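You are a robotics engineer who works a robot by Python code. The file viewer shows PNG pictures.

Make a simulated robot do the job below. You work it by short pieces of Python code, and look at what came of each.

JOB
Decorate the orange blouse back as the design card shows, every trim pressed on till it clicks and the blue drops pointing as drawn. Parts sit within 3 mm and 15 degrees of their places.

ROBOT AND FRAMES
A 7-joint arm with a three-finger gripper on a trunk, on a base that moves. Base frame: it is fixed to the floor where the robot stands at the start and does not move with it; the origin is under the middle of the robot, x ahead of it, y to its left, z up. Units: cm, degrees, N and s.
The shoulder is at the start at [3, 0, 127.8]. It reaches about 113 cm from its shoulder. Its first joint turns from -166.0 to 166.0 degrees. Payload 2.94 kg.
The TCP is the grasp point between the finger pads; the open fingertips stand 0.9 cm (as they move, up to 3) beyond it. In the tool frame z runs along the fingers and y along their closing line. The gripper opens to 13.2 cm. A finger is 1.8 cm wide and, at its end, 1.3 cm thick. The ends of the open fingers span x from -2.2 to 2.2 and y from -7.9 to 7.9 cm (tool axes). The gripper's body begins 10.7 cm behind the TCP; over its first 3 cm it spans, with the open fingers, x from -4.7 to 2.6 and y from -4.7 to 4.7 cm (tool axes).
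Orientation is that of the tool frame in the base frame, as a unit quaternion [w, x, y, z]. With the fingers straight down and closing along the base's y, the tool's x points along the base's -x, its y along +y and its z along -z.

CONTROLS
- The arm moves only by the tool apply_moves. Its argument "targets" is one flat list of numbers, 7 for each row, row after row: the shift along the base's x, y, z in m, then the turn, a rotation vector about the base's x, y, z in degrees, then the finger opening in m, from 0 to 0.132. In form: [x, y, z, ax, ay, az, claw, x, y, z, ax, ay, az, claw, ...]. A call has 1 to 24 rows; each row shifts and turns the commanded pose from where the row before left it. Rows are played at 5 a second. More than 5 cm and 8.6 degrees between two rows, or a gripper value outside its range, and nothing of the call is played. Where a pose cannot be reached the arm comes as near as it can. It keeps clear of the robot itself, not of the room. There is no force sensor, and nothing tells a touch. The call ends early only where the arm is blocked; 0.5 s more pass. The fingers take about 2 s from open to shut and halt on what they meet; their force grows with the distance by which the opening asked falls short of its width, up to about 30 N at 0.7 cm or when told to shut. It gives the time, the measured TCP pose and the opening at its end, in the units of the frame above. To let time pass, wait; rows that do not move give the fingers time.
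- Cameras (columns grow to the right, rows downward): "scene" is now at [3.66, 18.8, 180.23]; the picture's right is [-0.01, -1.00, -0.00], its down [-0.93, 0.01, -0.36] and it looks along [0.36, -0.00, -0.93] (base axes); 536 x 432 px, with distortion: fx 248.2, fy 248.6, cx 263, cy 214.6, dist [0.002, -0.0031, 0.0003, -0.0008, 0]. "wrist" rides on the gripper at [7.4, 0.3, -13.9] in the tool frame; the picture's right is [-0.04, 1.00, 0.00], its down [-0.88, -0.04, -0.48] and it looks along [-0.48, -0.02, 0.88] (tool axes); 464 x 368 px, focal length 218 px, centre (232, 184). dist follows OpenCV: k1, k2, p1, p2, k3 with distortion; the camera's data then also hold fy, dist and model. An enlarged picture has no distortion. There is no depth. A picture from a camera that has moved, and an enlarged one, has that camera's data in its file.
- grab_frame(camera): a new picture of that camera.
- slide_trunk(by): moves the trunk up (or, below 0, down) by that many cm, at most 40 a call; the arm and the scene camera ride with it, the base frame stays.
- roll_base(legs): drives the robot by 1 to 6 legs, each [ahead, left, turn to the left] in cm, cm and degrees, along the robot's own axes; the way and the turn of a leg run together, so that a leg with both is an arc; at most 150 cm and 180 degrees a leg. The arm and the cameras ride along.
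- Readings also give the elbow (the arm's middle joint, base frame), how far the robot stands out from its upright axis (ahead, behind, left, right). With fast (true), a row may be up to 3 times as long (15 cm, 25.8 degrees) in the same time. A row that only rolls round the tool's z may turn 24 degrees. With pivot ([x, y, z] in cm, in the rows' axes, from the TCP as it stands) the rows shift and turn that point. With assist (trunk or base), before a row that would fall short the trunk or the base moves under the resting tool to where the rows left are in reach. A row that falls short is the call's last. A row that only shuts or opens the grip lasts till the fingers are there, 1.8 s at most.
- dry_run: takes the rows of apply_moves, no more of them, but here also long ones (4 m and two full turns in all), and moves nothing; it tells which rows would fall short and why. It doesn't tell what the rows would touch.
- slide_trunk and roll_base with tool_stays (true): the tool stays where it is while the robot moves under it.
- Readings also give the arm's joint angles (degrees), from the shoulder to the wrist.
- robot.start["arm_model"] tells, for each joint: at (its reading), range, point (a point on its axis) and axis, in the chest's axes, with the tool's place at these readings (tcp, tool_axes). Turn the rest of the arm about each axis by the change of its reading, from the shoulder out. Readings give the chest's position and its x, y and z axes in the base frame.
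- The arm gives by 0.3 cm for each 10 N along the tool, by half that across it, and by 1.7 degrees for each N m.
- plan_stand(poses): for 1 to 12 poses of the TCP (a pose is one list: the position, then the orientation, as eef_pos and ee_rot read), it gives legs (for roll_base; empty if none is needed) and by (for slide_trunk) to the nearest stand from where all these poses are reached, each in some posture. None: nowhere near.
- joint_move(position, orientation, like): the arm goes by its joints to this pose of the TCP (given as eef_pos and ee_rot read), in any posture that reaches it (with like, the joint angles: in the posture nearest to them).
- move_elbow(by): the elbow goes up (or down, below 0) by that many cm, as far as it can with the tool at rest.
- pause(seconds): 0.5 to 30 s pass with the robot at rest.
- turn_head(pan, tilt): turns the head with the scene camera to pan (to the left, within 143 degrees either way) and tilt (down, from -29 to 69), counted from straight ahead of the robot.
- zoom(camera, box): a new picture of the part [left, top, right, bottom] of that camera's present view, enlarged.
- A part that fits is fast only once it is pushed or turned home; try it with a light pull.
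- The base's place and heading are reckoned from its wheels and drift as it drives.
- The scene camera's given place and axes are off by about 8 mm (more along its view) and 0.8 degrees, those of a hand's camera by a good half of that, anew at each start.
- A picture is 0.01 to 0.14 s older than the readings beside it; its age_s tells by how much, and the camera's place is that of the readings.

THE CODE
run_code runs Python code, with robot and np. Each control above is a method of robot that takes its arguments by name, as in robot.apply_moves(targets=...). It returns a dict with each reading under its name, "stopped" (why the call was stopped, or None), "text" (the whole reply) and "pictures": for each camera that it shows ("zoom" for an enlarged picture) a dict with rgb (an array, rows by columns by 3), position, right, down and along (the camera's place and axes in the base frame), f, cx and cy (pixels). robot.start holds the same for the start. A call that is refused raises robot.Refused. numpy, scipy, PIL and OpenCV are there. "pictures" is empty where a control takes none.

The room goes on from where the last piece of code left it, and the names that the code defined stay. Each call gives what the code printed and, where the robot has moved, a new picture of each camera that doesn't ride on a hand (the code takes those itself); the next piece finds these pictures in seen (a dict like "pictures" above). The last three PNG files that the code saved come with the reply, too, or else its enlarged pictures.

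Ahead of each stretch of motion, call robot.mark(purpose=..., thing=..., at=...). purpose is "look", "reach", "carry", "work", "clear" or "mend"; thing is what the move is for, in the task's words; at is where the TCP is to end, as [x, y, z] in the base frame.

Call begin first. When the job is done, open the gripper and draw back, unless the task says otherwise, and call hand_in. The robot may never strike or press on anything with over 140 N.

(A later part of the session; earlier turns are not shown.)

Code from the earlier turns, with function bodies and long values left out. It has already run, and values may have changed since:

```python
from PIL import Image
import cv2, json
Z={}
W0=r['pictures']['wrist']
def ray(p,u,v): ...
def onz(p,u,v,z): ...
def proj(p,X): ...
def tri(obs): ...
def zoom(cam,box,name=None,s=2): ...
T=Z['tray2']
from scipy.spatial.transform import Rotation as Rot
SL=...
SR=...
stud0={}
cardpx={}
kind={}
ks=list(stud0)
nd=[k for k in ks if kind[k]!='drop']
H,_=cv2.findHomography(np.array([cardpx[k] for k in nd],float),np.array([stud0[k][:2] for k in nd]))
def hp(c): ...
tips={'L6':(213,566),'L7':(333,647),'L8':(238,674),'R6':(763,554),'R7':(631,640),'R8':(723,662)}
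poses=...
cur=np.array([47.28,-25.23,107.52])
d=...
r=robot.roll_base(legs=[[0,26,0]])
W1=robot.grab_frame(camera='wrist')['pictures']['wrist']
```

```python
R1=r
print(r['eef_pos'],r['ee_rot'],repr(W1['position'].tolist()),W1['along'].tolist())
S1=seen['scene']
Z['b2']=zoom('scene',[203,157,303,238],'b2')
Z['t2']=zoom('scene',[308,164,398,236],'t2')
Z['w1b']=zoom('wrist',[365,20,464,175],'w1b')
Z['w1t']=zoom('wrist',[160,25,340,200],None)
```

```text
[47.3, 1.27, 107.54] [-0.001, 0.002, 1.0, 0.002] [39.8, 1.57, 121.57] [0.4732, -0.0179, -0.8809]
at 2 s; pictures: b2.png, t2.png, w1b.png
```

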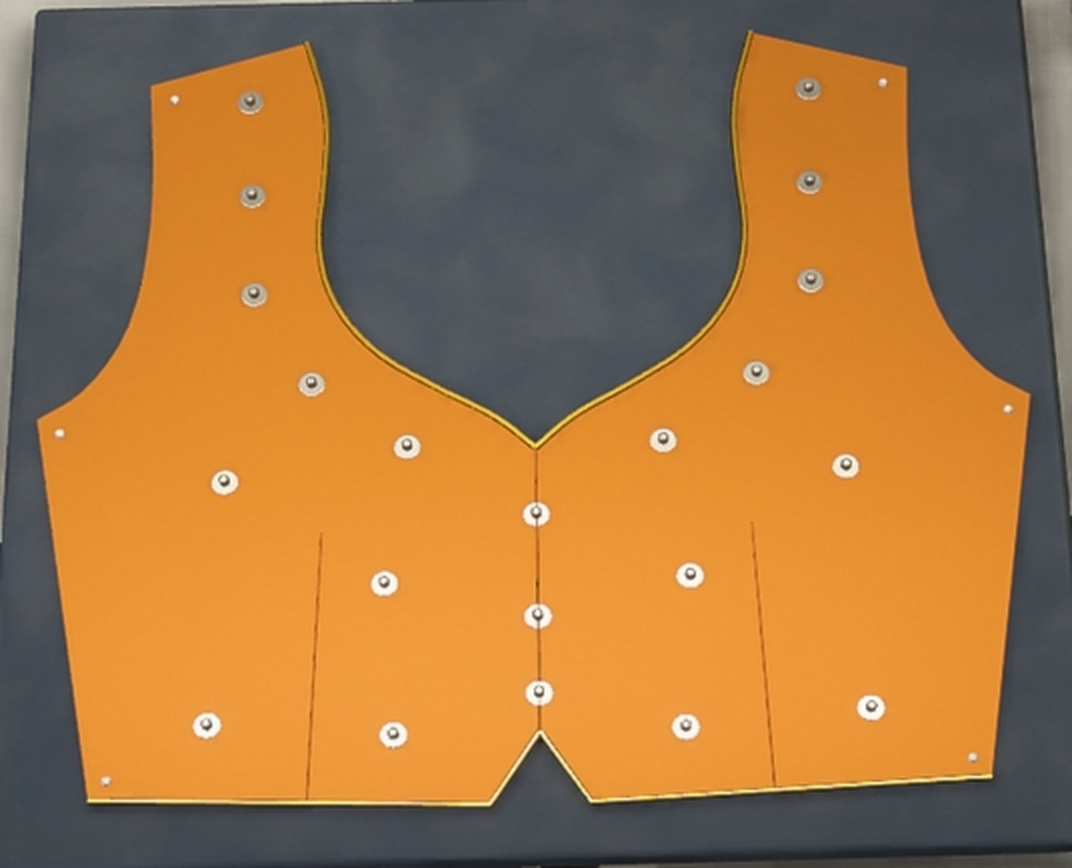

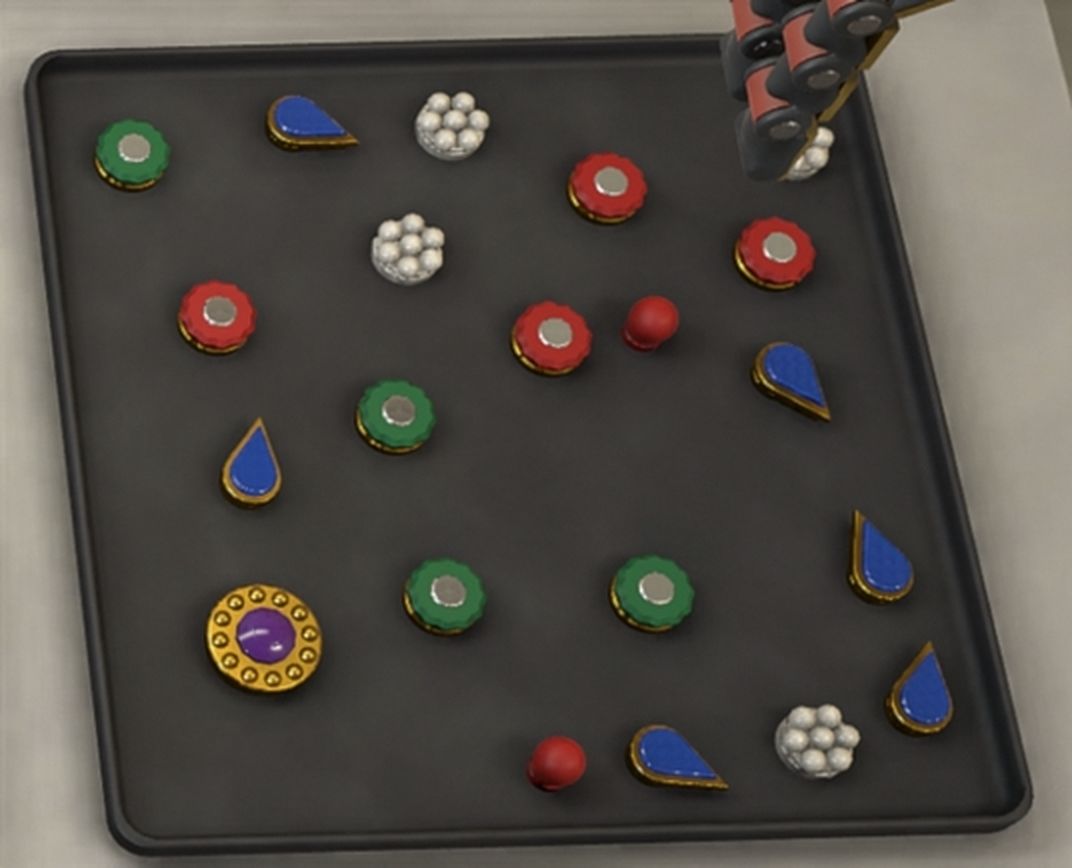

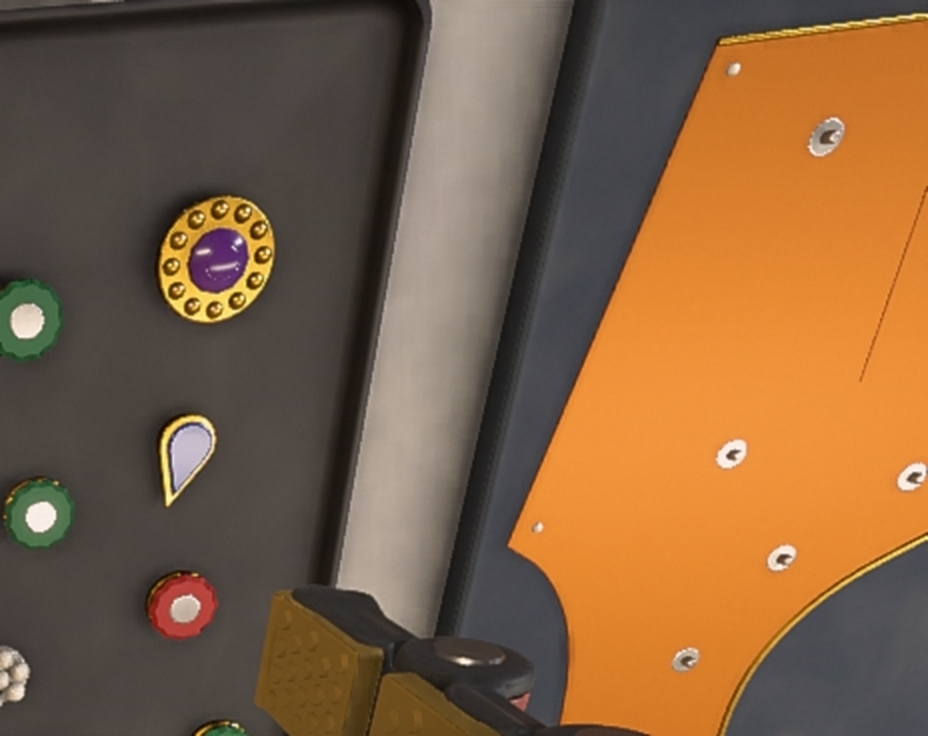

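```python
from scipy.optimize import least_squares
from scipy import ndimage as ndi
SZ={'wrist':(464,368),'scene':(536,432)}
def zoomat(cam,base,X,mag=6):
    u,v=proj(base,X);w,h=SZ[cam];bw,bh=w/mag,h/mag
    if not(0<u<w and 0<v<h):return None
    l=min(max(u-bw/2,0),w-bw);t=min(max(v-bh/2,0),h-bh)
    return zoom(cam,[l,t,l+bw,t+bh])
def ortho(p,C,half=2.5,res=0.0125):
    n=int(round(2*half/res));a=half-(np.arange(n)+.5)*res
    X=np.stack([C[0]+a[:,None]+0*a[None,:],C[1]+a[None,:]+0*a[:,None],np.full((n,n),C[2])],-1)
    uv=proj(p,X)-0.5
    im=cv2.remap(p['rgb'],uv[...,0].astype('f4'),uv[...,1].astype('f4'),cv2.INTER_CUBIC,borderValue=0)
    return im,(lambda c,r:np.array([C[0]+half-(r+.5)*res,C[1]+half-(c+.5)*res,C[2]]))
def circfit(P,sc=1.0):
    c=P.mean(0);r0=np.median(np.linalg.norm(P-c,axis=1))
    s=least_squares(lambda x:np.linalg.norm(P-x[:2],axis=1)-x[2],[*c,r0],loss='cauchy',f_scale=sc)
    return s.x,np.mean(np.abs(s.fun)<2*sc)
def blob(mask,res,rmin,rmax,near=None):
    mask=ndi.binary_fill_holes(ndi.binary_opening(mask,iterations=2))
    lab,n=ndi.label(mask);best=None;c0=np.array(mask.shape)/2 if near is None else near
    for i in range(1,n+1):
        m=lab==i;a=m.sum()*res*res
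        if not(np.pi*rmin**2<a<np.pi*rmax**2):continue
        d=np.linalg.norm(np.array(ndi.center_of_mass(m))-c0)
        if best is None or d<best[0]:best=(d,m)
    if best is None:return None
    cs,_=cv2.findContours(best[1].astype('u1'),cv2.RETR_EXTERNAL,cv2.CHAIN_APPROX_NONE)
    return max(cs,key=len)[:,0,:].astype(float)
def det_stud(p,C,half=2.0,res=0.0125):
    im,f=ortho(p,C,half,res);g=cv2.GaussianBlur(im,(0,0),1.5).astype(float)
    s=(g[...,0]-g[...,2])/(g[...,0]+10);bg=np.median(s)
    P=blob((s<bg*0.55)&(g.sum(-1)>5),res,0.4,0.9)
    if P is None:return None
    x,q=circfit(P,1.5);im=im.copy();cv2.circle(im,(int(round(x[0])),int(round(x[1]))),int(x[2]),(0,0,255),1)
    return f(x[0],x[1]),x[2]*res,q,im
def colmask(g,col):
    R,G,B=g[...,0],g[...,1],g[...,2]
    if col=='green':return (G>R*1.12+4)&(G>B*1.05)
    if col=='red':return (R>G*1.55+10)&(B>G*0.6)
    if col=='blue':return (B>R*1.25+5)&(B>G*1.15)
def det_mirror(p,C,col,half=2.5,res=0.0125):
    im,f=ortho(p,C,half,res);g=cv2.GaussianBlur(im,(0,0),1.5).astype(float)
    m=colmask(g,col);hole=ndi.binary_fill_holes(m)&~m
    P=blob(hole,res,0.4,0.85)
    if P is None:return None
    x,q=circfit(P,1.5);im=im.copy();cv2.circle(im,(int(round(x[0])),int(round(x[1]))),int(x[2]),(0,0,255),1)
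    return f(x[0],x[1]),x[2]*res,q,im
def sheet(ims,name,cols=4,sz=260):
    rows=(len(ims)+cols-1)//cols;o=np.zeros((rows*sz,cols*sz,3),'u1')
    for i,im in enumerate(ims):o[i//cols*sz:(i//cols+1)*sz,i%cols*sz:(i%cols+1)*sz]=cv2.resize(im,(sz,sz),interpolation=cv2.INTER_AREA)
    Image.fromarray(o).save(name+'.png')
tr_px={'g1':(633,590),'g2':(423,592),'g3':(391,411),'g4':(152,149),'r1':(555,333),'r2':(222,313),'r3':(626,182),'r4':(788,248),
'p1':(784,740),'p2':(421,245),'p3':(820,142),'p4':(477,120),'b1':(517,764),'b2':(653,321),'m':(238,637),
'dA':(888,704),'dB':(863,571),'dC':(622,755),'dD':(785,371),'dE':(240,477),'dF':(318,120)}
trim0={k:onz(T,u/2,v/2,78.7) for k,(u,v) in tr_px.items()}
COL={'g':'green','r':'red'}
OBS=[] # (name, cam, view id, picture geometry, u, v)
def geo(p):return {k:v for k,v in p.items() if k!='rgb'}
def addobs(name,cam,vid,p,X):
    u,v=proj(p,X);OBS.append((name,cam,vid,geo(p),u,v))
ims=[]
for k in trim0:
    if k[0] in COL:
        out=[]
        for cam,base,vid in(('wrist',W1,'W1'),('scene',S1,'S1')):
            p=zoomat(cam,base,trim0[k]);d=det_mirror(p,trim0[k],COL[k[0]])
            if d:addobs(k,cam,vid,p,d[0]);out.append(d[:3]);ims.append(d[3])
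        d=det_mirror(T,trim0[k],COL[k[0]])
        if d:addobs(k,'scene','S0',T,d[0])
        for w in('wt','wt2'):
            d=det_mirror(Z[w],trim0[k],COL[k[0]])
            if d and d[2]>.7:addobs(k,'wrist','W0',Z[w],d[0]);break
        print(k,out)
for k in stud0:
    for cam,base,vid in(('wrist',W1,'W1'),('scene',S1,'S1')):
        if cam=='wrist' and k not in('R8','R6','R4','R3','R5'):continue
        p=zoomat(cam,base,stud0[k]);d=det_stud(p,stud0[k])
        if d:
            addobs(k,cam,vid,p,d[0]);print(k,vid,d[:3])
            if cam=='wrist' or k in('R8','R6','L1'):ims.append(d[3])
    p=Z['bl'] if k in SL else Z['br'];d=det_stud(p,stud0[k])
    if d:addobs(k,'scene','S0',p,d[0])
sheet(ims,'det',6,180)
```

```text
g1 [(array([43.52,  1.4 , 78.7 ]), np.float64(0.6427179129643562), np.float64(1.0)), (array([43.07,  1.27, 78.7 ]), np.float64(0.6228481904741554), np.float64(0.9964664310954063))]
g2 [(array([43.45,  9.2 , 78.7 ]), np.float64(0.6476271980053474), np.float64(1.0)), (array([43.01,  8.97, 78.7 ]), np.float64(0.6164068025083211), np.float64(1.0))]
g3 [(array([50.93, 10.14, 78.7 ]), np.float64(0.6651817218013764), np.float64(1.0)), (array([50.35,  9.92, 78.7 ]), np.float64(0.6155500191000058), np.float64(1.0))]
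g4 [(array([62.53, 19.26, 78.7 ]), np.float64(0.6551460459431655), np.float64(1.0)), (array([61.71, 18.9 , 78.7 ]), np.float64(0.6159875105886965), np.float64(1.0))]
r1 [(array([54.23,  3.68, 78.7 ]), np.float64(0.6321550696159889), np.float64(1.0)), (array([53.57,  3.56, 78.7 ]), np.float64(0.6423639553515335), np.float64(0.9431438127090301))]
r2 [(array([55.23, 16.6 , 78.7 ]), np.float64(0.6379561088919293), np.float64(1.0)), (array([54.57, 16.27, 78.7 ]), np.float64(0.6330644899801254), np.float64(0.993103448275862))]
r3 [(array([60.94,  0.51, 78.7 ]), np.float64(0.6409892992771247), np.float64(1.0)), (array([60.09,  0.47, 78.7 ]), np.float64(0.6437380071904317), np.float64(0.9322033898305084))]
r4 [(array([57.96, -5.67, 78.7 ]), np.float64(0.6415809583970382), np.float64(0.9865319865319865)), (array([57.18, -5.59, 78.7 ]), np.float64(0.6412732441554262), np.float64(0.9423728813559322))]
L1 S1 (array([67.54, 62.53, 78.  ]), np.float64(0.5295665355031143), np.float64(1.0))
L2 S1 (array([62.8 , 62.22, 78.  ]), np.float64(0.5364719871274889), np.float64(1.0))
L3 S1 (array([57.92, 61.94, 78.  ]), np.float64(0.5386910859142525), np.float64(1.0))
L4 S1 (array([53.62, 59.29, 78.  ]), np.float64(0.538976716614595), np.float64(1.0))
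L5 S1 (array([50.66, 55.14, 78.  ]), np.float64(0.5464813884215892), np.float64(1.0))
L6 S1 (array([49.08, 62.75, 78.  ]), np.float64(0.550256690610642), np.float64(1.0))
L7 S1 (array([44.47, 55.9 , 78.  ]), np.float64(0.5544820943652661), np.float64(1.0))
L8 S1 (array([38.31, 62.94, 78.  ]), np.float64(0.5548888234238069), np.float64(1.0))
L9 S1 (array([37.87, 55.37, 78.  ]), np.float64(0.5546654154924896), np.float64(1.0))
C1 S1 (array([47.54, 49.66, 78.  ]), np.float64(0.5498615495338166), np.float64(0.9246031746031746))
C2 S1 (array([42.99, 49.54, 78.  ]), np.float64(0.5521006461900968), np.float64(1.0))
C3 S1 (array([39.63, 49.48, 78.  ]), np.float64(0.5523631746866178), np.float64(0.9642857142857143))
R1 S1 (array([68.07, 37.72, 78.  ]), np.float64(0.5298152769985772), np.float64(1.0))
R2 S1 (array([63.29, 37.8 , 78.  ]), np.float64(0.532091463969091), np.float64(1.0))
R3 W1 (array([58.95, 39.77, 78.  ]), np.float64(0.5541824184330447), np.float64(0.6425992779783394))
R3 S1 (array([58.45, 37.91, 78.  ]), np.float64(0.5373789089286841), np.float64(1.0))
R4 W1 (array([54.37, 42.28, 78.  ]), np.float64(0.5548057871865182), np.float64(0.631578947368421))
R4 S1 (array([54.02, 40.33, 78.  ]), np.float64(0.539916708060268), np.float64(1.0))
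R5 W1 (array([51.12, 46.38, 78.  ]), np.float64(0.5526079606779878), np.float64(0.6076923076923076))
R5 S1 (array([50.92, 44.32, 78.  ]), np.float64(0.5461064480757287), np.float64(1.0))
R6 W1 (array([49.84, 38.52, 78.  ]), np.float64(0.559452701337748), np.float64(0.7579365079365079))
R6 S1 (array([49.66, 36.67, 78.  ]), np.float64(0.5466009261641889), np.float64(1.0))
R7 S1 (array([44.74, 43.27, 78.  ]), np.float64(0.5521712671795402), np.float64(1.0))
R8 W1 (array([38.71, 37.83, 78.  ]), np.float64(0.5655159684165677), np.float64(0.74609375))
R8 S1 (array([38.92, 36.01, 78.  ]), np.float64(0.5546192184746109), np.float64(1.0))
R9 S1 (array([38.14, 43.51, 78.  ]), np.float64(0.5558602191536479), np.float64(1.0))
at 2 s; pictures: det.png
```

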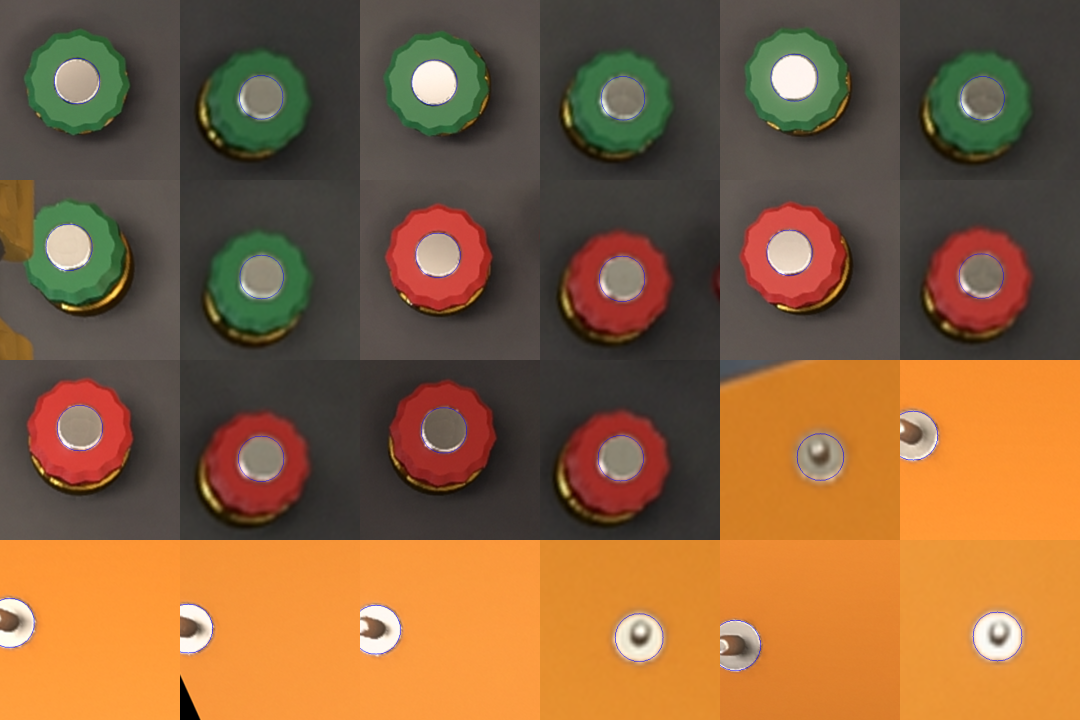

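```python
OBS=[o for o in OBS if not(o[2]=='W1' and o[0] in stud0)]
ims=[]
for k in('R8','R6','R4','R3','R5'):
    o=[o for o in OBS if o[0]==k and o[2]=='S1'][0];C=onz(o[3],o[4],o[5],80.0)
    p=zoomat('wrist',W1,C);d=det_stud(p,C);addobs(k,'wrist','W1',p,d[0]);ims.append(d[3]);print(k,C,d[:3])
def cmat(p):return np.stack([p['right'],p['down'],p['along']],1)
def orthn(M):
    U,_,Vt=np.linalg.svd(M);return U@Vt
CAL={'wrist':np.zeros(6),'scene':np.zeros(6)}
def fix(p,cam,c=None):
    c=CAL[cam] if c is None else c
    M=orthn(cmat(p));M2=M@Rot.from_rotvec(np.radians(c[3:])).as_matrix()
    q=dict(p);q['position']=p['position']+M@c[:3];q['right'],q['down'],q['along']=M2.T;return q
PTS={}
def bundle(verbose=True,sp=0.04,sr=0.1):
    names=sorted({o[0] for o in OBS});vids=sorted({o[2] for o in OBS})
    ni={n:i for i,n in enumerate(names)};vi={n:i for i,n in enumerate(vids)}
    P0=np.array([o[3]['position'] for o in OBS]);M0=np.array([orthn(cmat(o[3])) for o in OBS])
    xy=np.array([[(o[4]-o[3]['cx'])/o[3]['f'],(o[5]-o[3]['cy'])/o[3].get('fy',o[3]['f'])] for o in OBS])
    ci=np.array([o[1]=='scene' for o in OBS]).astype(int);V=np.array([vi[o[2]] for o in OBS]);N=np.array([ni[o[0]] for o in OBS])
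    st0=np.array([o[2] in('W0','S0') for o in OBS])
    isst=np.array([n in stud0 for n in names]);ismi=np.array([n[0] in 'gr' and len(n)==2 for n in names])
    X0=[]
    for n in names:
        if n in PTS:X0.append(PTS[n])
        else:
            o=[o for o in OBS if o[0]==n][-1];X0.append(onz(o[3],o[4],o[5],80 if n in stud0 else 78.8))
    nv=len(vids)
    def un(x):return x[:12].reshape(2,6),x[12:15],x[15:17],x[17:17+6*nv].reshape(nv,6),x[17+6*nv:].reshape(-1,3)
    def res(x,raw=False):
        c,b,zz,vn,X=un(x)
        Xo=X[N].copy()
        Xo[st0]=Rot.from_rotvec([0,0,np.radians(b[2])]).apply(Xo[st0])+[b[0],b[1],0]
        d=Xo-P0-vn[V,:3]
        tip=(ci==0)[:,None]*(M0@np.array([0,0,15.]))
        d=Rot.from_rotvec(-np.radians(vn[V,3:])).apply(d-tip)+tip
        d=np.einsum('nij,ni->nj',M0,d)-c[ci,:3]
        d=Rot.from_rotvec(-np.radians(c[ci,3:])).apply(d)
        e=(d[:,:2]/d[:,2:]-xy)*d[:,2:]
        if raw:return e
        sig=np.where(ci==1,0.025,0.012)[:,None]
        return np.concatenate([(e/sig).ravel(),c[0,:3]/.3,c[0,3:]/.35,c[1,:3]/.6,c[1,3:]/.6,b/[.5,.5,.4],(vn[:,:3]/sp).ravel(),(vn[:,3:]/sr).ravel(),(X[isst,2]-zz[0])/.01,(X[ismi,2]-zz[1])/.01])
    x0=np.concatenate([CAL['wrist'],CAL['scene'],np.zeros(3),[ZS,ZM],np.zeros(6*nv),np.ravel(X0)])
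    s=least_squares(res,x0,loss='soft_l1',f_scale=2,max_nfev=60)
    c,b,zz,vn,X=un(s.x);CAL['wrist'],CAL['scene']=c[0].copy(),c[1].copy()
    for n in names:PTS[n]=X[ni[n]].copy()
    sd=np.sqrt(np.diag(np.linalg.pinv(s.jac.T@s.jac)))
    e=res(s.x,True)
    if verbose:
        print('cal',c,'\nsd',sd[:12],'\nbase',b,'z stud,mirror',zz,sd[15:17],'rms',np.sqrt((e**2).mean()).round(4),'max',np.abs(e).max().round(3),OBS[np.abs(e).max(1).argmax()][0:3])
        print('view noise rms',np.sqrt((vn**2).mean(0)))
    return zz,dict(zip(vids,vn))
ZS,ZM=80.,78.8
(ZS,ZM),VN=bundle()
for k in PTS:print(k,PTS[k])
sheet(ims,'det',5,200)
```

```text
R8 [38.24 36.18 80.  ] (array([38.76, 36.16, 80.  ]), np.float64(0.540109304272527), np.float64(1.0))
R6 [48.77 36.84 80.  ] (array([49.38, 36.82, 80.  ]), np.float64(0.5379188477616674), np.float64(1.0))
R4 [53.05 40.42 80.  ] (array([53.7 , 40.42, 80.  ]), np.float64(0.5339385372858428), np.float64(1.0))
R3 [57.39 38.05 80.  ] (array([58.07, 38.03, 80.  ]), np.float64(0.5322474481158606), np.float64(1.0))
R5 [50.   44.33 80.  ] (array([50.6 , 44.33, 80.  ]), np.float64(0.5351310457036499), np.float64(0.9471544715447154))
cal [[-0.05  0.1   0.01  0.18  0.38  0.2 ]
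 [-0.22  0.39  0.02  0.53  0.09 -0.06]] 
sd [0.28 0.28 0.29 0.12 0.17 0.26 0.42 0.37 0.51 0.13 0.14 0.28] 
base [ 0.18 -0.47  0.11] z stud,mirror [80.38 79.69] [0.5 0.5] rms 0.0053 max 0.025 ('R3', 'scene', 'S1')
view noise rms [0.   0.   0.02 0.08 0.01 0.02]
C1 [47.2  49.62 80.38]
C2 [42.72 49.51 80.38]
C3 [39.42 49.44 80.38]
L1 [66.87 62.25 80.38]
L2 [62.19 61.94 80.38]
L3 [57.39 61.64 80.38]
L4 [53.16 59.05 80.38]
L5 [50.26 54.98 80.38]
L6 [48.7  62.44 80.38]
L7 [44.17 55.73 80.38]
L8 [38.12 62.6  80.38]
L9 [37.69 55.19 80.38]
R1 [67.43 37.91 80.38]
R2 [62.72 37.99 80.38]
R3 [57.94 38.08 80.38]
R4 [53.6  40.47 80.38]
R5 [50.51 44.4  80.38]
R6 [49.3  36.89 80.38]
R7 [44.45 43.36 80.38]
R8 [38.73 36.24 80.38]
R9 [37.96 43.6  80.38]
g1 [43.41  1.61 79.69]
g2 [43.34  9.25 79.69]
g3 [50.65 10.17 79.69]
g4 [62.   19.1  79.69]
r1 [53.86  3.85 79.69]
r2 [54.86 16.49 79.69]
r3 [60.4   0.76 79.69]
r4 [57.49 -5.27 79.69]
at 2 s; pictures: det.png
```

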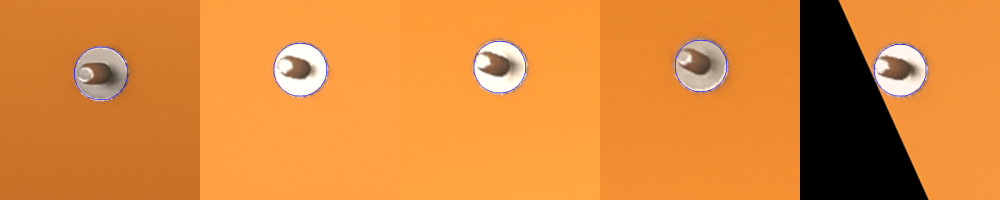

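```python
Z['fL']=zoom('wrist',[92,160,169,221],'fL')
Z['fR']=zoom('wrist',[296,138,400,221],'fR')
def toolcam(p,r):
    q=np.array(r['ee_rot']);R=Rot.from_quat([*q[1:],q[0]]).as_matrix()
    o=dict(p);o['position']=R.T@(p['position']-np.array(r['eef_pos']))
    for k in('right','down','along'):o[k]=R.T@p[k]
    return o
tc=toolcam(W1,R1);print({k:np.round(tc[k],4).tolist() for k in('position','right','down','along')})
tc=toolcam(W0,robot.start);print({k:np.round(tc[k],4).tolist() for k in('position','right','down','along')})
for n,ps in(('fL',[(.9,-6.6,.9),(-.9,-6.6,.9)]),('fR',[(2.2,6.6,.9),(.4,6.6,.9),(-.4,6.6,.9),(-2.2,6.6,.9)])):
    print(n,2*proj(toolcam(fix(Z[n],'wrist'),R1),np.array(ps)))
```

```text
{'position': [7.5293, 0.326, -14.0137], 'right': [-0.0411, 0.9992, -0.0001], 'down': [-0.879, -0.0362, -0.4753], 'along': [-0.475, -0.0195, 0.8799]}
{'position': [7.46, 0.41, -13.92], 'right': [-0.0428, 0.9991, 0.0006], 'down': [-0.8789, -0.0373, -0.4756], 'along': [-0.4752, -0.0209, 0.8796]}
fL [[610.67 123.74]
 [675.14 373.64]]
fR [[232.02  72.89]
 [199.45 276.54]
 [186.04 360.44]
 [157.95 536.06]]
at 2 s; pictures: fL.png, fR.png
```

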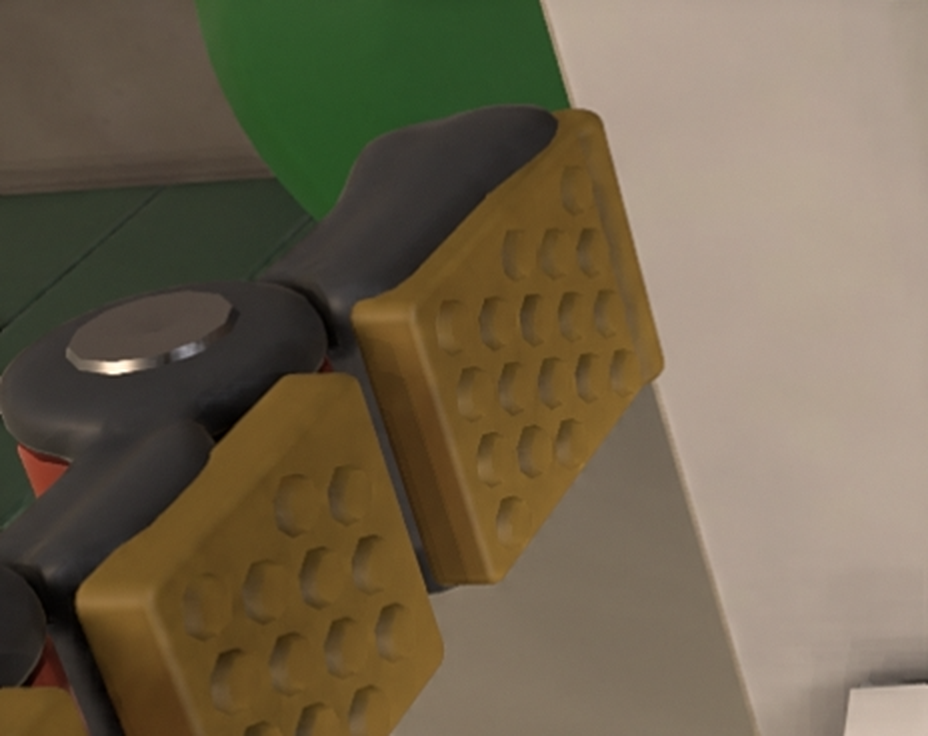

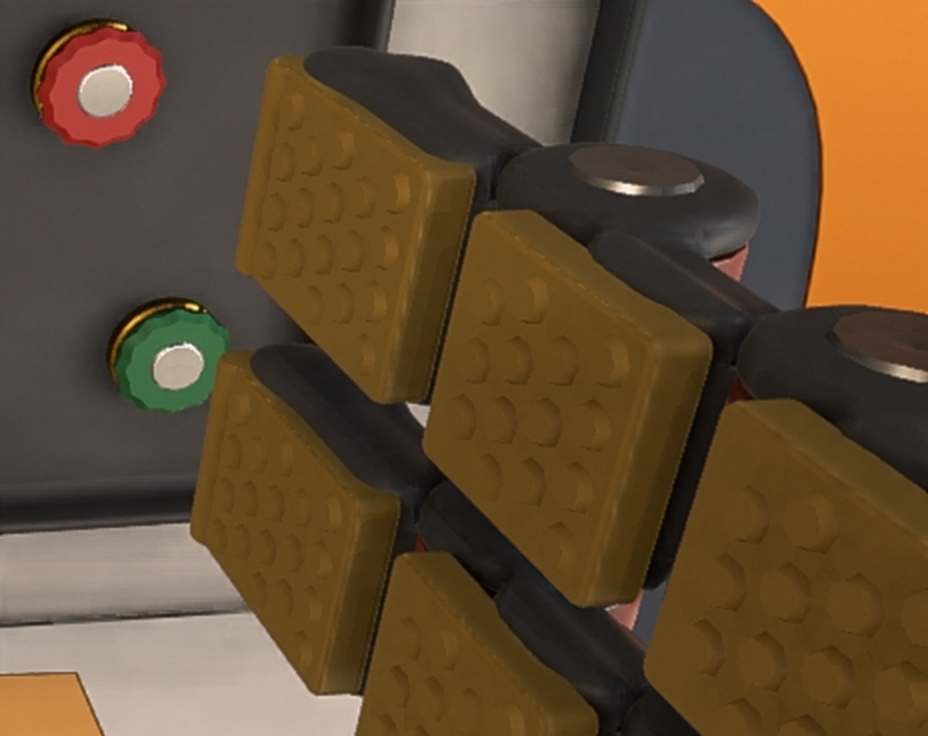

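```python
NOM=dict(position=np.array([7.45,0.33,-13.93]),right=np.array([-0.042,0.9991,0.0002]),down=np.array([-0.879,-0.0368,-0.4754]),along=np.array([-0.4751,-0.0202,0.8797]))
def intool(p,c=None):
    q=dict(p);q.update(NOM);return fix(q,'wrist',c)
cor=[('fL',(.9,-6.6,.9),(600,110)),('fL',(-.9,-6.6,.9),(667,373)),('fR',(2.2,6.6,.9),(270,57)),('fR',(.4,6.6,.9),(236,273)),('fR',(-.4,6.6,.9),(222,351)),('fR',(-2.2,6.6,.9),(190,538))]
def rs(x):
    c=np.r_[x[:3],CAL['wrist'][3:]]
    return np.concatenate([2*proj(intool(Z[n],c),np.array(P))-np.array(uv) for n,P,uv in cor])
s=least_squares(rs,np.zeros(3));print(s.x,s.fun, cmat(NOM)@s.x)
c=np.r_[s.x,CAL['wrist'][3:]]
def ony(p,u,v,y):
    d=ray(p,u,v);return p['position']+d*(y-p['position'][1])/d[1]
for n,uv,y in(('fL',(413,305),-6.6),('fL',(500,585),-6.6),('fR',(425,165),6.6),('fR',(380,402),6.6),('fR',(352,492),6.6),('fR',(314,694),6.6)):
    print(n,ony(intool(Z[n],c),uv[0]/2,uv[1]/2,y))
```

```text
[-0.16  0.1   0.35] [-0.24  4.1  -0.23 -1.84  1.07  0.83 -0.33 -4.88 -0.87  3.55  0.73 -2.87] [-0.25 -0.17  0.26]
fL [ 1.01 -6.6  -1.72]
fL [-0.74 -6.6  -1.72]
fR [ 2.3   6.6  -1.68]
fR [ 0.56  6.6  -1.75]
fR [-0.25  6.6  -1.64]
fR [-2.01  6.6  -1.71]
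at 2 s; pictures: none, as the robot has not moved
```

```python
import inspect
COR=[(geo(Z[n]),np.array(P),np.array(uv)/2) for n,P,uv in cor]
def bundle(verbose=True,sp=0.04,sr=0.08):
    names=sorted({o[0] for o in OBS});vids=sorted({o[2] for o in OBS})
    ni={n:i for i,n in enumerate(names)};vi={n:i for i,n in enumerate(vids)}
    P0=np.array([o[3]['position'] for o in OBS]);M0=np.array([orthn(cmat(o[3])) for o in OBS])
    xy=np.array([[(o[4]-o[3]['cx'])/o[3]['f'],(o[5]-o[3]['cy'])/o[3].get('fy',o[3]['f'])] for o in OBS])
    ci=np.array([o[1]=='scene' for o in OBS]).astype(int);V=np.array([vi[o[2]] for o in OBS]);N=np.array([ni[o[0]] for o in OBS])
    st0=np.array([o[2] in('W0','S0') for o in OBS])
    isst=np.array([n in stud0 for n in names]);ismi=np.array([n[0] in 'gr' and len(n)==2 for n in names])
    X0=[]
    for n in names:
        if n in PTS:X0.append(PTS[n])
        else:
            o=[o for o in OBS if o[0]==n][-1];X0.append(onz(o[3],o[4],o[5],ZS if n in stud0 else ZM))
    nv=len(vids)
    def un(x):return x[:12].reshape(2,6),x[12:15],x[15:17],x[17:17+6*nv].reshape(nv,6),x[17+6*nv:].reshape(-1,3)
    tip=(ci==0)[:,None]*(M0@np.array([0,0,15.]))
    def res(x,raw=False):
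        c,b,zz,vn,X=un(x)
        Xo=X[N].copy()
        Xo[st0]=Rot.from_rotvec([0,0,np.radians(b[2])]).apply(Xo[st0])+[b[0],b[1],0]
        d=Xo-P0-vn[V,:3]
        d=Rot.from_rotvec(-np.radians(vn[V,3:])).apply(d-tip)+tip
        d=np.einsum('nij,ni->nj',M0,d)-c[ci,:3]
        d=Rot.from_rotvec(-np.radians(c[ci,3:])).apply(d)
        e=(d[:,:2]/d[:,2:]-xy)*d[:,2:]
        if raw:return e
        sig=np.where(ci==1,0.025,0.012)[:,None]
        cam=intool(COR[0][0],c[0]);fe=[]
        for p,P,uv in COR:
            q=dict(cam);q.update(f=p['f'],cx=p['cx'],cy=p['cy']);fe.append((proj(q,P)-uv)/p['f']*17/0.12)
        return np.concatenate([(e/sig).ravel(),np.ravel(fe),c[0,:3]/.3,c[0,3:]/.35,c[1,:3]/.6,c[1,3:]/.6,b/[.5,.5,.4],(vn[:,:3]/sp).ravel(),(vn[:,3:]/sr).ravel(),(X[isst,2]-zz[0])/.01,(X[ismi,2]-zz[1])/.01])
    x0=np.concatenate([CAL['wrist'],CAL['scene'],np.zeros(3),[ZS,ZM],np.zeros(6*nv),np.ravel(X0)])
    s=least_squares(res,x0,loss='soft_l1',f_scale=2,max_nfev=40)
    c,b,zz,vn,X=un(s.x);CAL['wrist'],CAL['scene']=c[0].copy(),c[1].copy()
    for n in names:PTS[n]=X[ni[n]].copy()
    sd=np.sqrt(np.diag(np.linalg.pinv(s.jac.T@s.jac)))
    e=res(s.x,True)
    if verbose:
        print('cal',c,'\nsd',sd[:12],'\nbase',b,'z stud,mirror',zz,sd[15:17],'rms',np.sqrt((e**2).mean()).round(4),'max',np.abs(e).max().round(3),OBS[np.abs(e).max(1).argmax()][0:3])
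        print('view noise rms',np.sqrt((vn**2).mean(0)))
    return zz,dict(zip(vids,vn))
(ZS,ZM),VN=bundle()
# top-down mosaic of the tray from the wrist
p=fix(Z['w1t'],'wrist');Ct=np.array([49.5,6,ZM-0.5])
im,f=ortho(p,Ct,18,0.036);Image.fromarray(im).save('tray_ortho.png')
print(Ct)
```

```text
cal [[-0.17  0.1   0.31  0.19  0.4   0.19]
 [-0.24  0.4   0.06  0.53  0.08 -0.07]] 
sd [0.07 0.06 0.11 0.11 0.15 0.21 0.37 0.28 0.49 0.12 0.12 0.23] 
base [ 0.18 -0.39  0.11] z stud,mirror [79.98 79.27] [0.34 0.34] rms 0.0054 max 0.025 ('R3', 'scene', 'S1')
view noise rms [0.   0.   0.03 0.07 0.01 0.02]
[49.5   6.   78.77]
at 2 s; pictures: tray_ortho.png
```

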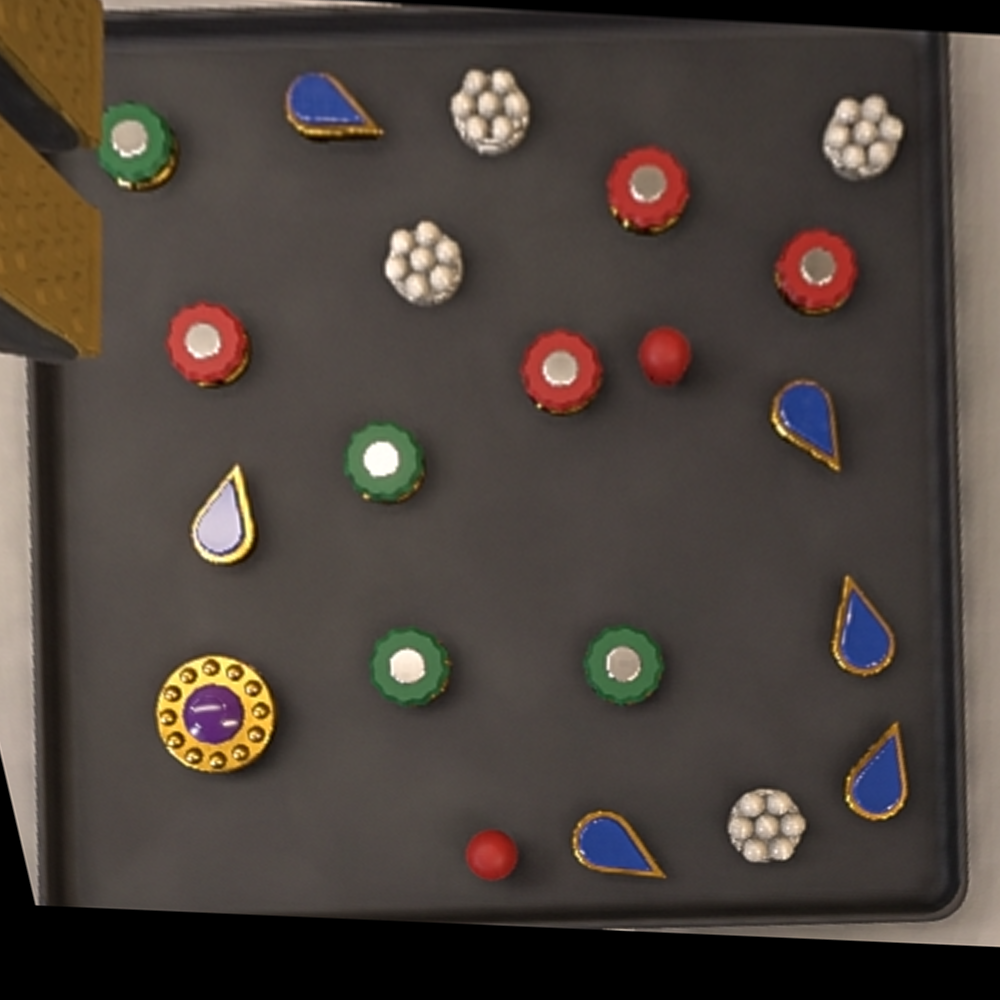

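```python
RD=Rot.from_quat([0,1,0,0])
def rotof(r):
    q=np.array(r['ee_rot'],float);return Rot.from_quat([*q[1:],q[0]])
ST=dict(r=R1,cmd=np.array(R1['eef_pos'],float),yaw=0.0,grip=13.2)
def play(rows,**kw):
    rows=np.array(rows,float)
    for i in range(0,len(rows),24):
        rr=rows[i:i+24];t=rr.copy();t[:,:3]/=100;t[:,6]/=100
        r=robot.apply_moves(targets=t.ravel().tolist(),**kw)
        ST['cmd']=ST['cmd']+rr[:,:3].sum(0);ST['yaw']+=rr[:,5].sum();ST['grip']=rr[-1,6];ST['r']=r
        if r['stopped']:
            print('STOPPED',r['text']);raise RuntimeError('stopped')
    return r
def tilt(r):return np.degrees((rotof(r)*(Rot.from_euler('z',ST['yaw'],degrees=True)*RD).inv()).as_rotvec())
def rep(tag=''):
    r=ST['r'];print(tag,'t',r['time'],'pos',r['eef_pos'],'pos-cmd',np.array(r['eef_pos'])-ST['cmd'],'w',r['gripper_width'],'yaw',round(ST['yaw'],1),'tilt',tilt(r))
def path(wps,yaw=None,grip=None,vmax=4.6,acc=1.6,blend=3.0,yspan=(0,1),gspan=(0,1),vend=None):
    P=[ST['cmd'].copy()]+[np.array(w,float) for w in wps]
    pts=[P[0]]
    for i in range(1,len(P)-1):
        a,b=P[i-1]-P[i],P[i+1]-P[i];la,lb=np.linalg.norm(a),np.linalg.norm(b)
        A=P[i]+a/la*min(blend,la*(.75 if i==1 else .5));B=P[i]+b/lb*min(blend*2,lb*(.75 if i==len(P)-2 else .5))
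        pts+=[(1-t)**2*A+2*t*(1-t)*P[i]+t*t*B for t in np.linspace(0,1,12)]
    pts=np.array(pts+[P[-1]]);s=np.r_[0,np.cumsum(np.linalg.norm(np.diff(pts,axis=0),axis=1))];L=s[-1]
    dy=0 if yaw is None else yaw-ST['yaw'];g0=ST['grip'];g1=g0 if grip is None else grip
    for n in range(1,80):
        k=np.arange(n);v=np.minimum(np.minimum((k+.7)*acc,(n-k-.3)*acc),vmax)
        if v.sum()<L:continue
        u=np.r_[0,np.cumsum(v)]/v.sum()
        fy=np.clip((u-yspan[0])/(yspan[1]-yspan[0]),0,1)
        if np.abs(np.diff(fy)*dy).max()<=8.3:break
    X=np.stack([np.interp(u*L,s,pts[:,j]) for j in range(3)],1)
    fg=np.clip((u-gspan[0])/(gspan[1]-gspan[0]),0,1)
    rows=np.zeros((n,7));rows[:,:3]=np.diff(X,axis=0);rows[:,5]=np.diff(fy)*dy;rows[:,6]=np.where(fg[1:]>0,g1,g0)
    return rows
def wpic():return robot.grab_frame(camera='wrist')['pictures']['wrist']
def save(p,name,s=2):
    h,w=p['rgb'].shape[:2];Image.fromarray(p['rgb']).resize((w*s,h*s),Image.LANCZOS).save(name+'.png')
g=PTS['g2'];goal=[g[0],g[1],86.5]
robot.mark(purpose='reach',thing='green trim',at=[float(x) for x in goal])
play(path([goal],grip=4.4,vmax=3.2));rep()
W2=wpic();save(W2,'w')
Z['f44']=zoom('wrist',[170,125,300,228],'f44')
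```

```text
t 4.9 pos [43.47, 9.42, 86.86] pos-cmd [-0.02  0.25  0.36] w 4.42 yaw 0.0 tilt [ 0.34  0.11 -0.34]
at 5 s; pictures: scene, w.png, f44.png
```

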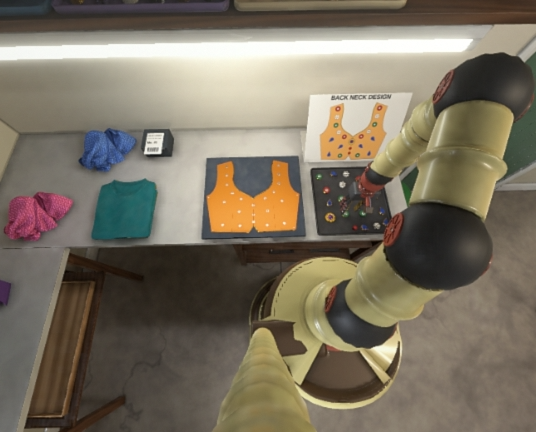

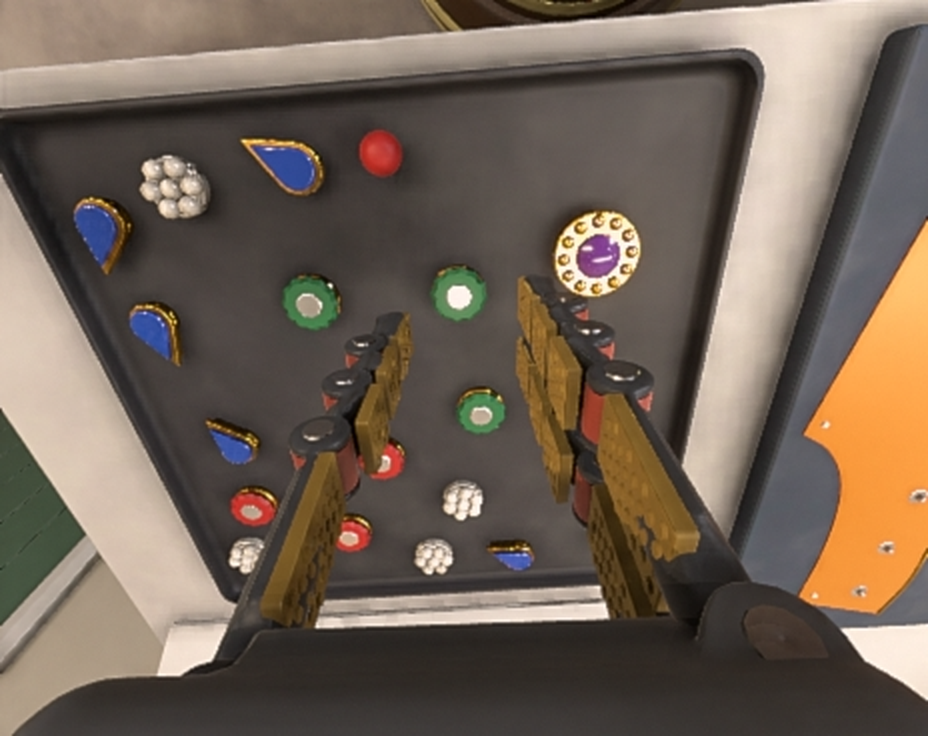

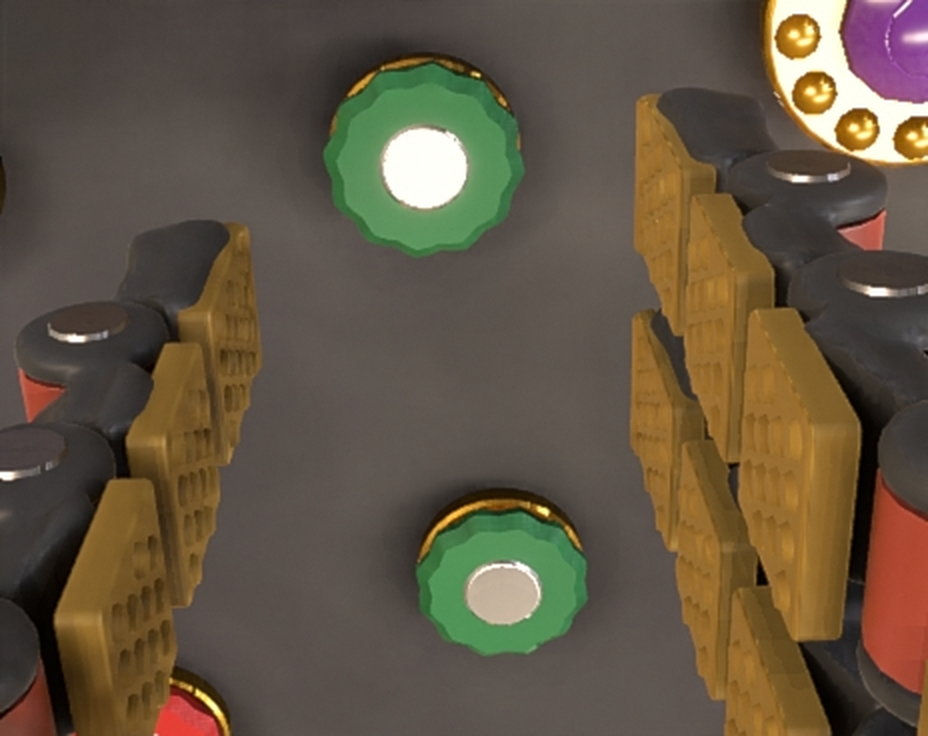

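```python
GONE=set()
def survey(W,vid,names=None,show=None,qmin=0.8):
    ims=[];got={}
    for k in names or PTS:
        if k in GONE:continue
        X=PTS[k];u,v=proj(fix(W,'wrist'),X)
        if not(12<u<452 and 12<v<300):continue
        p=zoomat('wrist',W,X,mag=min(6,max(3,np.linalg.norm(X-W['position'])/5.5)))
        if p is None:continue
        pf=fix(p,'wrist')
        d=det_stud(pf,X,half=1.5) if k in stud0 else det_mirror(pf,X,COL[k[0]])
        if d is None or d[2]<qmin or np.linalg.norm(d[0]-X)>0.9:continue
        if not((0.5<d[1]<0.58) if k in stud0 else (0.58<d[1]<0.70)):continue
        u,v=proj(pf,d[0]);OBS.append((k,'wrist',vid,geo(p),u,v));got[k]=d[0];ims.append(d[3])
    if show and ims:sheet(ims,show,6,170)
    return got
got=survey(W2,'W2',show='det');print({k:(v-PTS[k])[:2] for k,v in got.items()})
(ZS,ZM),VN=bundle()
def onx(p,u,v,x):
    d=ray(p,u,v);return p['position']+d*(x-p['position'][0])/d[0]
pt=intool(Z['f44'])
for uv,x,y in(((248,223),.9,-2.2),((262,363),-.9,-2.2),((638,96),2.2,2.2),((635,250),.4,2.2),((633,313),-.4,2.2),((631,443),-2.2,2.2)):
    print(onx(pt,uv[0]/2,uv[1]/2,x),ony(pt,uv[0]/2,uv[1]/2,y))
print(PTS['g2'])
```

```text
{'g1': array([-0.01,  0.17]), 'g2': array([-0.01,  0.17]), 'g3': array([0.  , 0.17]), 'r4': array([0.03, 0.15])}
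cal [[-0.18  0.11  0.32  0.26  0.41  0.31]
 [-0.41  0.33 -0.13  0.5   0.07  0.05]] 
sd [0.06 0.05 0.11 0.09 0.13 0.19 0.25 0.24 0.26 0.12 0.12 0.21] 
base [ 0.22 -0.38  0.11] z stud,mirror [79.95 79.19] [0.15 0.15] rms 0.006 max 0.031 ('R3', 'scene', 'S1')
view noise rms [0.   0.03 0.02 0.05 0.01 0.02]
[ 0.9  -2.22  3.12] [ 0.96 -2.2   2.96]
[-0.9  -2.24  3.15] [-0.76 -2.2   2.86]
[2.2  2.22 3.07] [2.26 2.2  2.87]
[0.4  2.21 3.02] [0.44 2.2  2.92]
[-0.4   2.2   3.03] [-0.39  2.2   3.01]
[-2.2   2.21  3.12] [-2.14  2.2   3.01]
[43.48  9.29 79.19]
at 5 s; pictures: det.png
```

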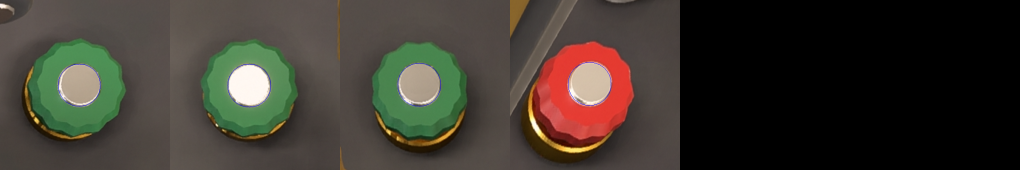

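```python
def circ3(C,r,n=120):
    a=np.linspace(0,2*np.pi,n);return np.stack([C[0]+r*np.cos(a),C[1]+r*np.sin(a),np.full(n,C[2])],1)
def overlay(p,curves,name,s=2):
    h,w=p['rgb'].shape[:2];im=cv2.resize(p['rgb'],(w*s,h*s),interpolation=cv2.INTER_CUBIC)
    for X,col in curves:
        for u,v in proj(p,X)*s:cv2.circle(im,(int(u),int(v)),1,col,-1)
    Image.fromarray(im).save(name+'.png')
Z['r4']=zoomat('wrist',W2,PTS['r4']-[0,0,.6],8);p=fix(Z['r4'],'wrist');d=det_mirror(p,PTS['r4'],'red');C=d[0]
p['rgb']=np.clip(255*(p['rgb']/255.)**.6,0,255).astype('u1')
overlay(p,[(circ3(C-[0,0,h],1.4,70),col) for h,col in((0.2,(255,255,0)),(1.2,(0,255,255)),(1.6,(0,255,0)))],'r4')
Z['rimA']=zoom('wrist',[0,45,125,195],'rimA')
Z['rimC']=zoom('wrist',[100,30,220,115],'rimC')
```

```text
at 5 s; pictures: r4.png, rimA.png, rimC.png
```

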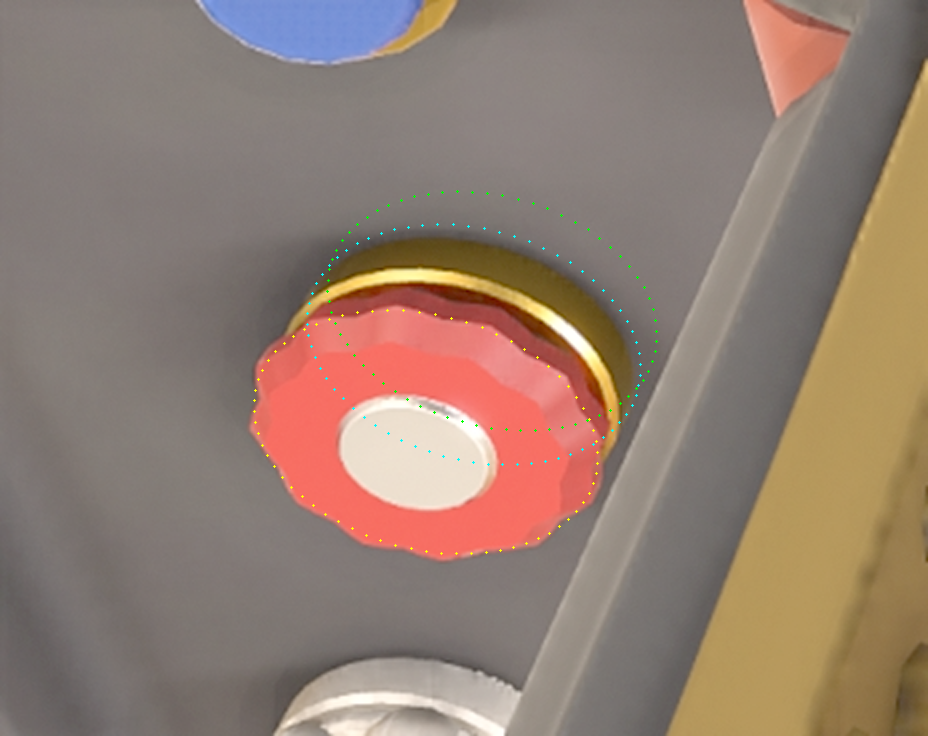

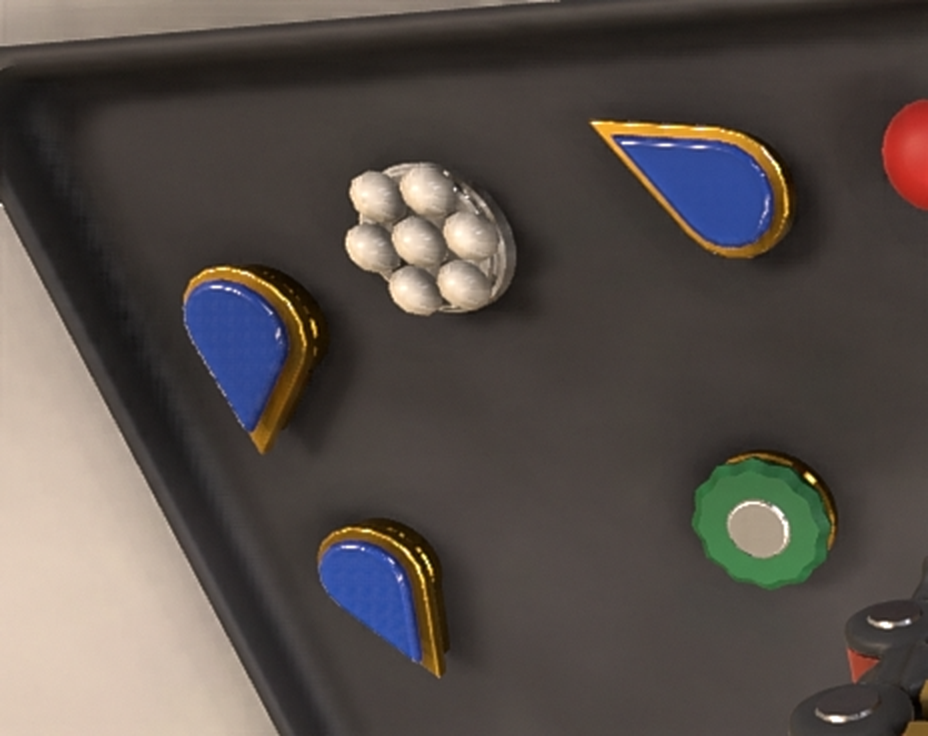

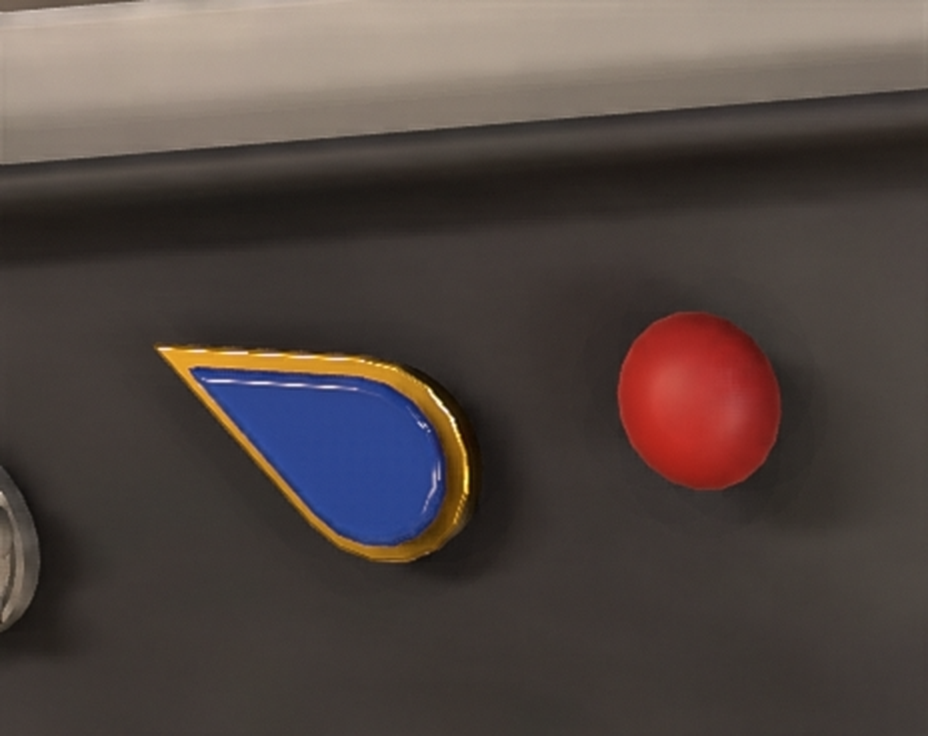

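```python
MN=orthn(cmat(NOM))
def toolpose(W):
    R=orthn(cmat(W))@MN.T;return W['position']-R@NOM['position'],R
def tipof(W):
    t,R=toolpose(W);return t+R@np.array([0,0,3.0])
C=det_mirror(fix(zoomat('wrist',W2,PTS['g2'],4),'wrist'),PTS['g2'],'green')[0]
ZF=ZM-1.1
d=np.array([C[0],C[1],ZF+0.25])-tipof(W2);print(C,tipof(W2),d)
robot.mark(purpose='reach',thing='green trim',at=[float(x) for x in np.array(ST['r']['eef_pos'])+d])
play(path([ST['cmd']+d],acc=1.0));rep()
W3=wpic();print(tipof(W3));Z['a']=zoom('wrist',[180,125,290,212],'a')
```

```text
[43.49  9.34 79.19] [43.43  9.57 83.81] [ 0.06 -0.23 -5.47]
 t 6.2 pos [43.43, 9.1, 81.4] pos-cmd [-0.12  0.17  0.37] w 4.42 yaw 0.0 tilt [ 0.23  0.23 -0.34]
[43.39  9.17 78.37]
at 6 s; pictures: scene, a.png
```

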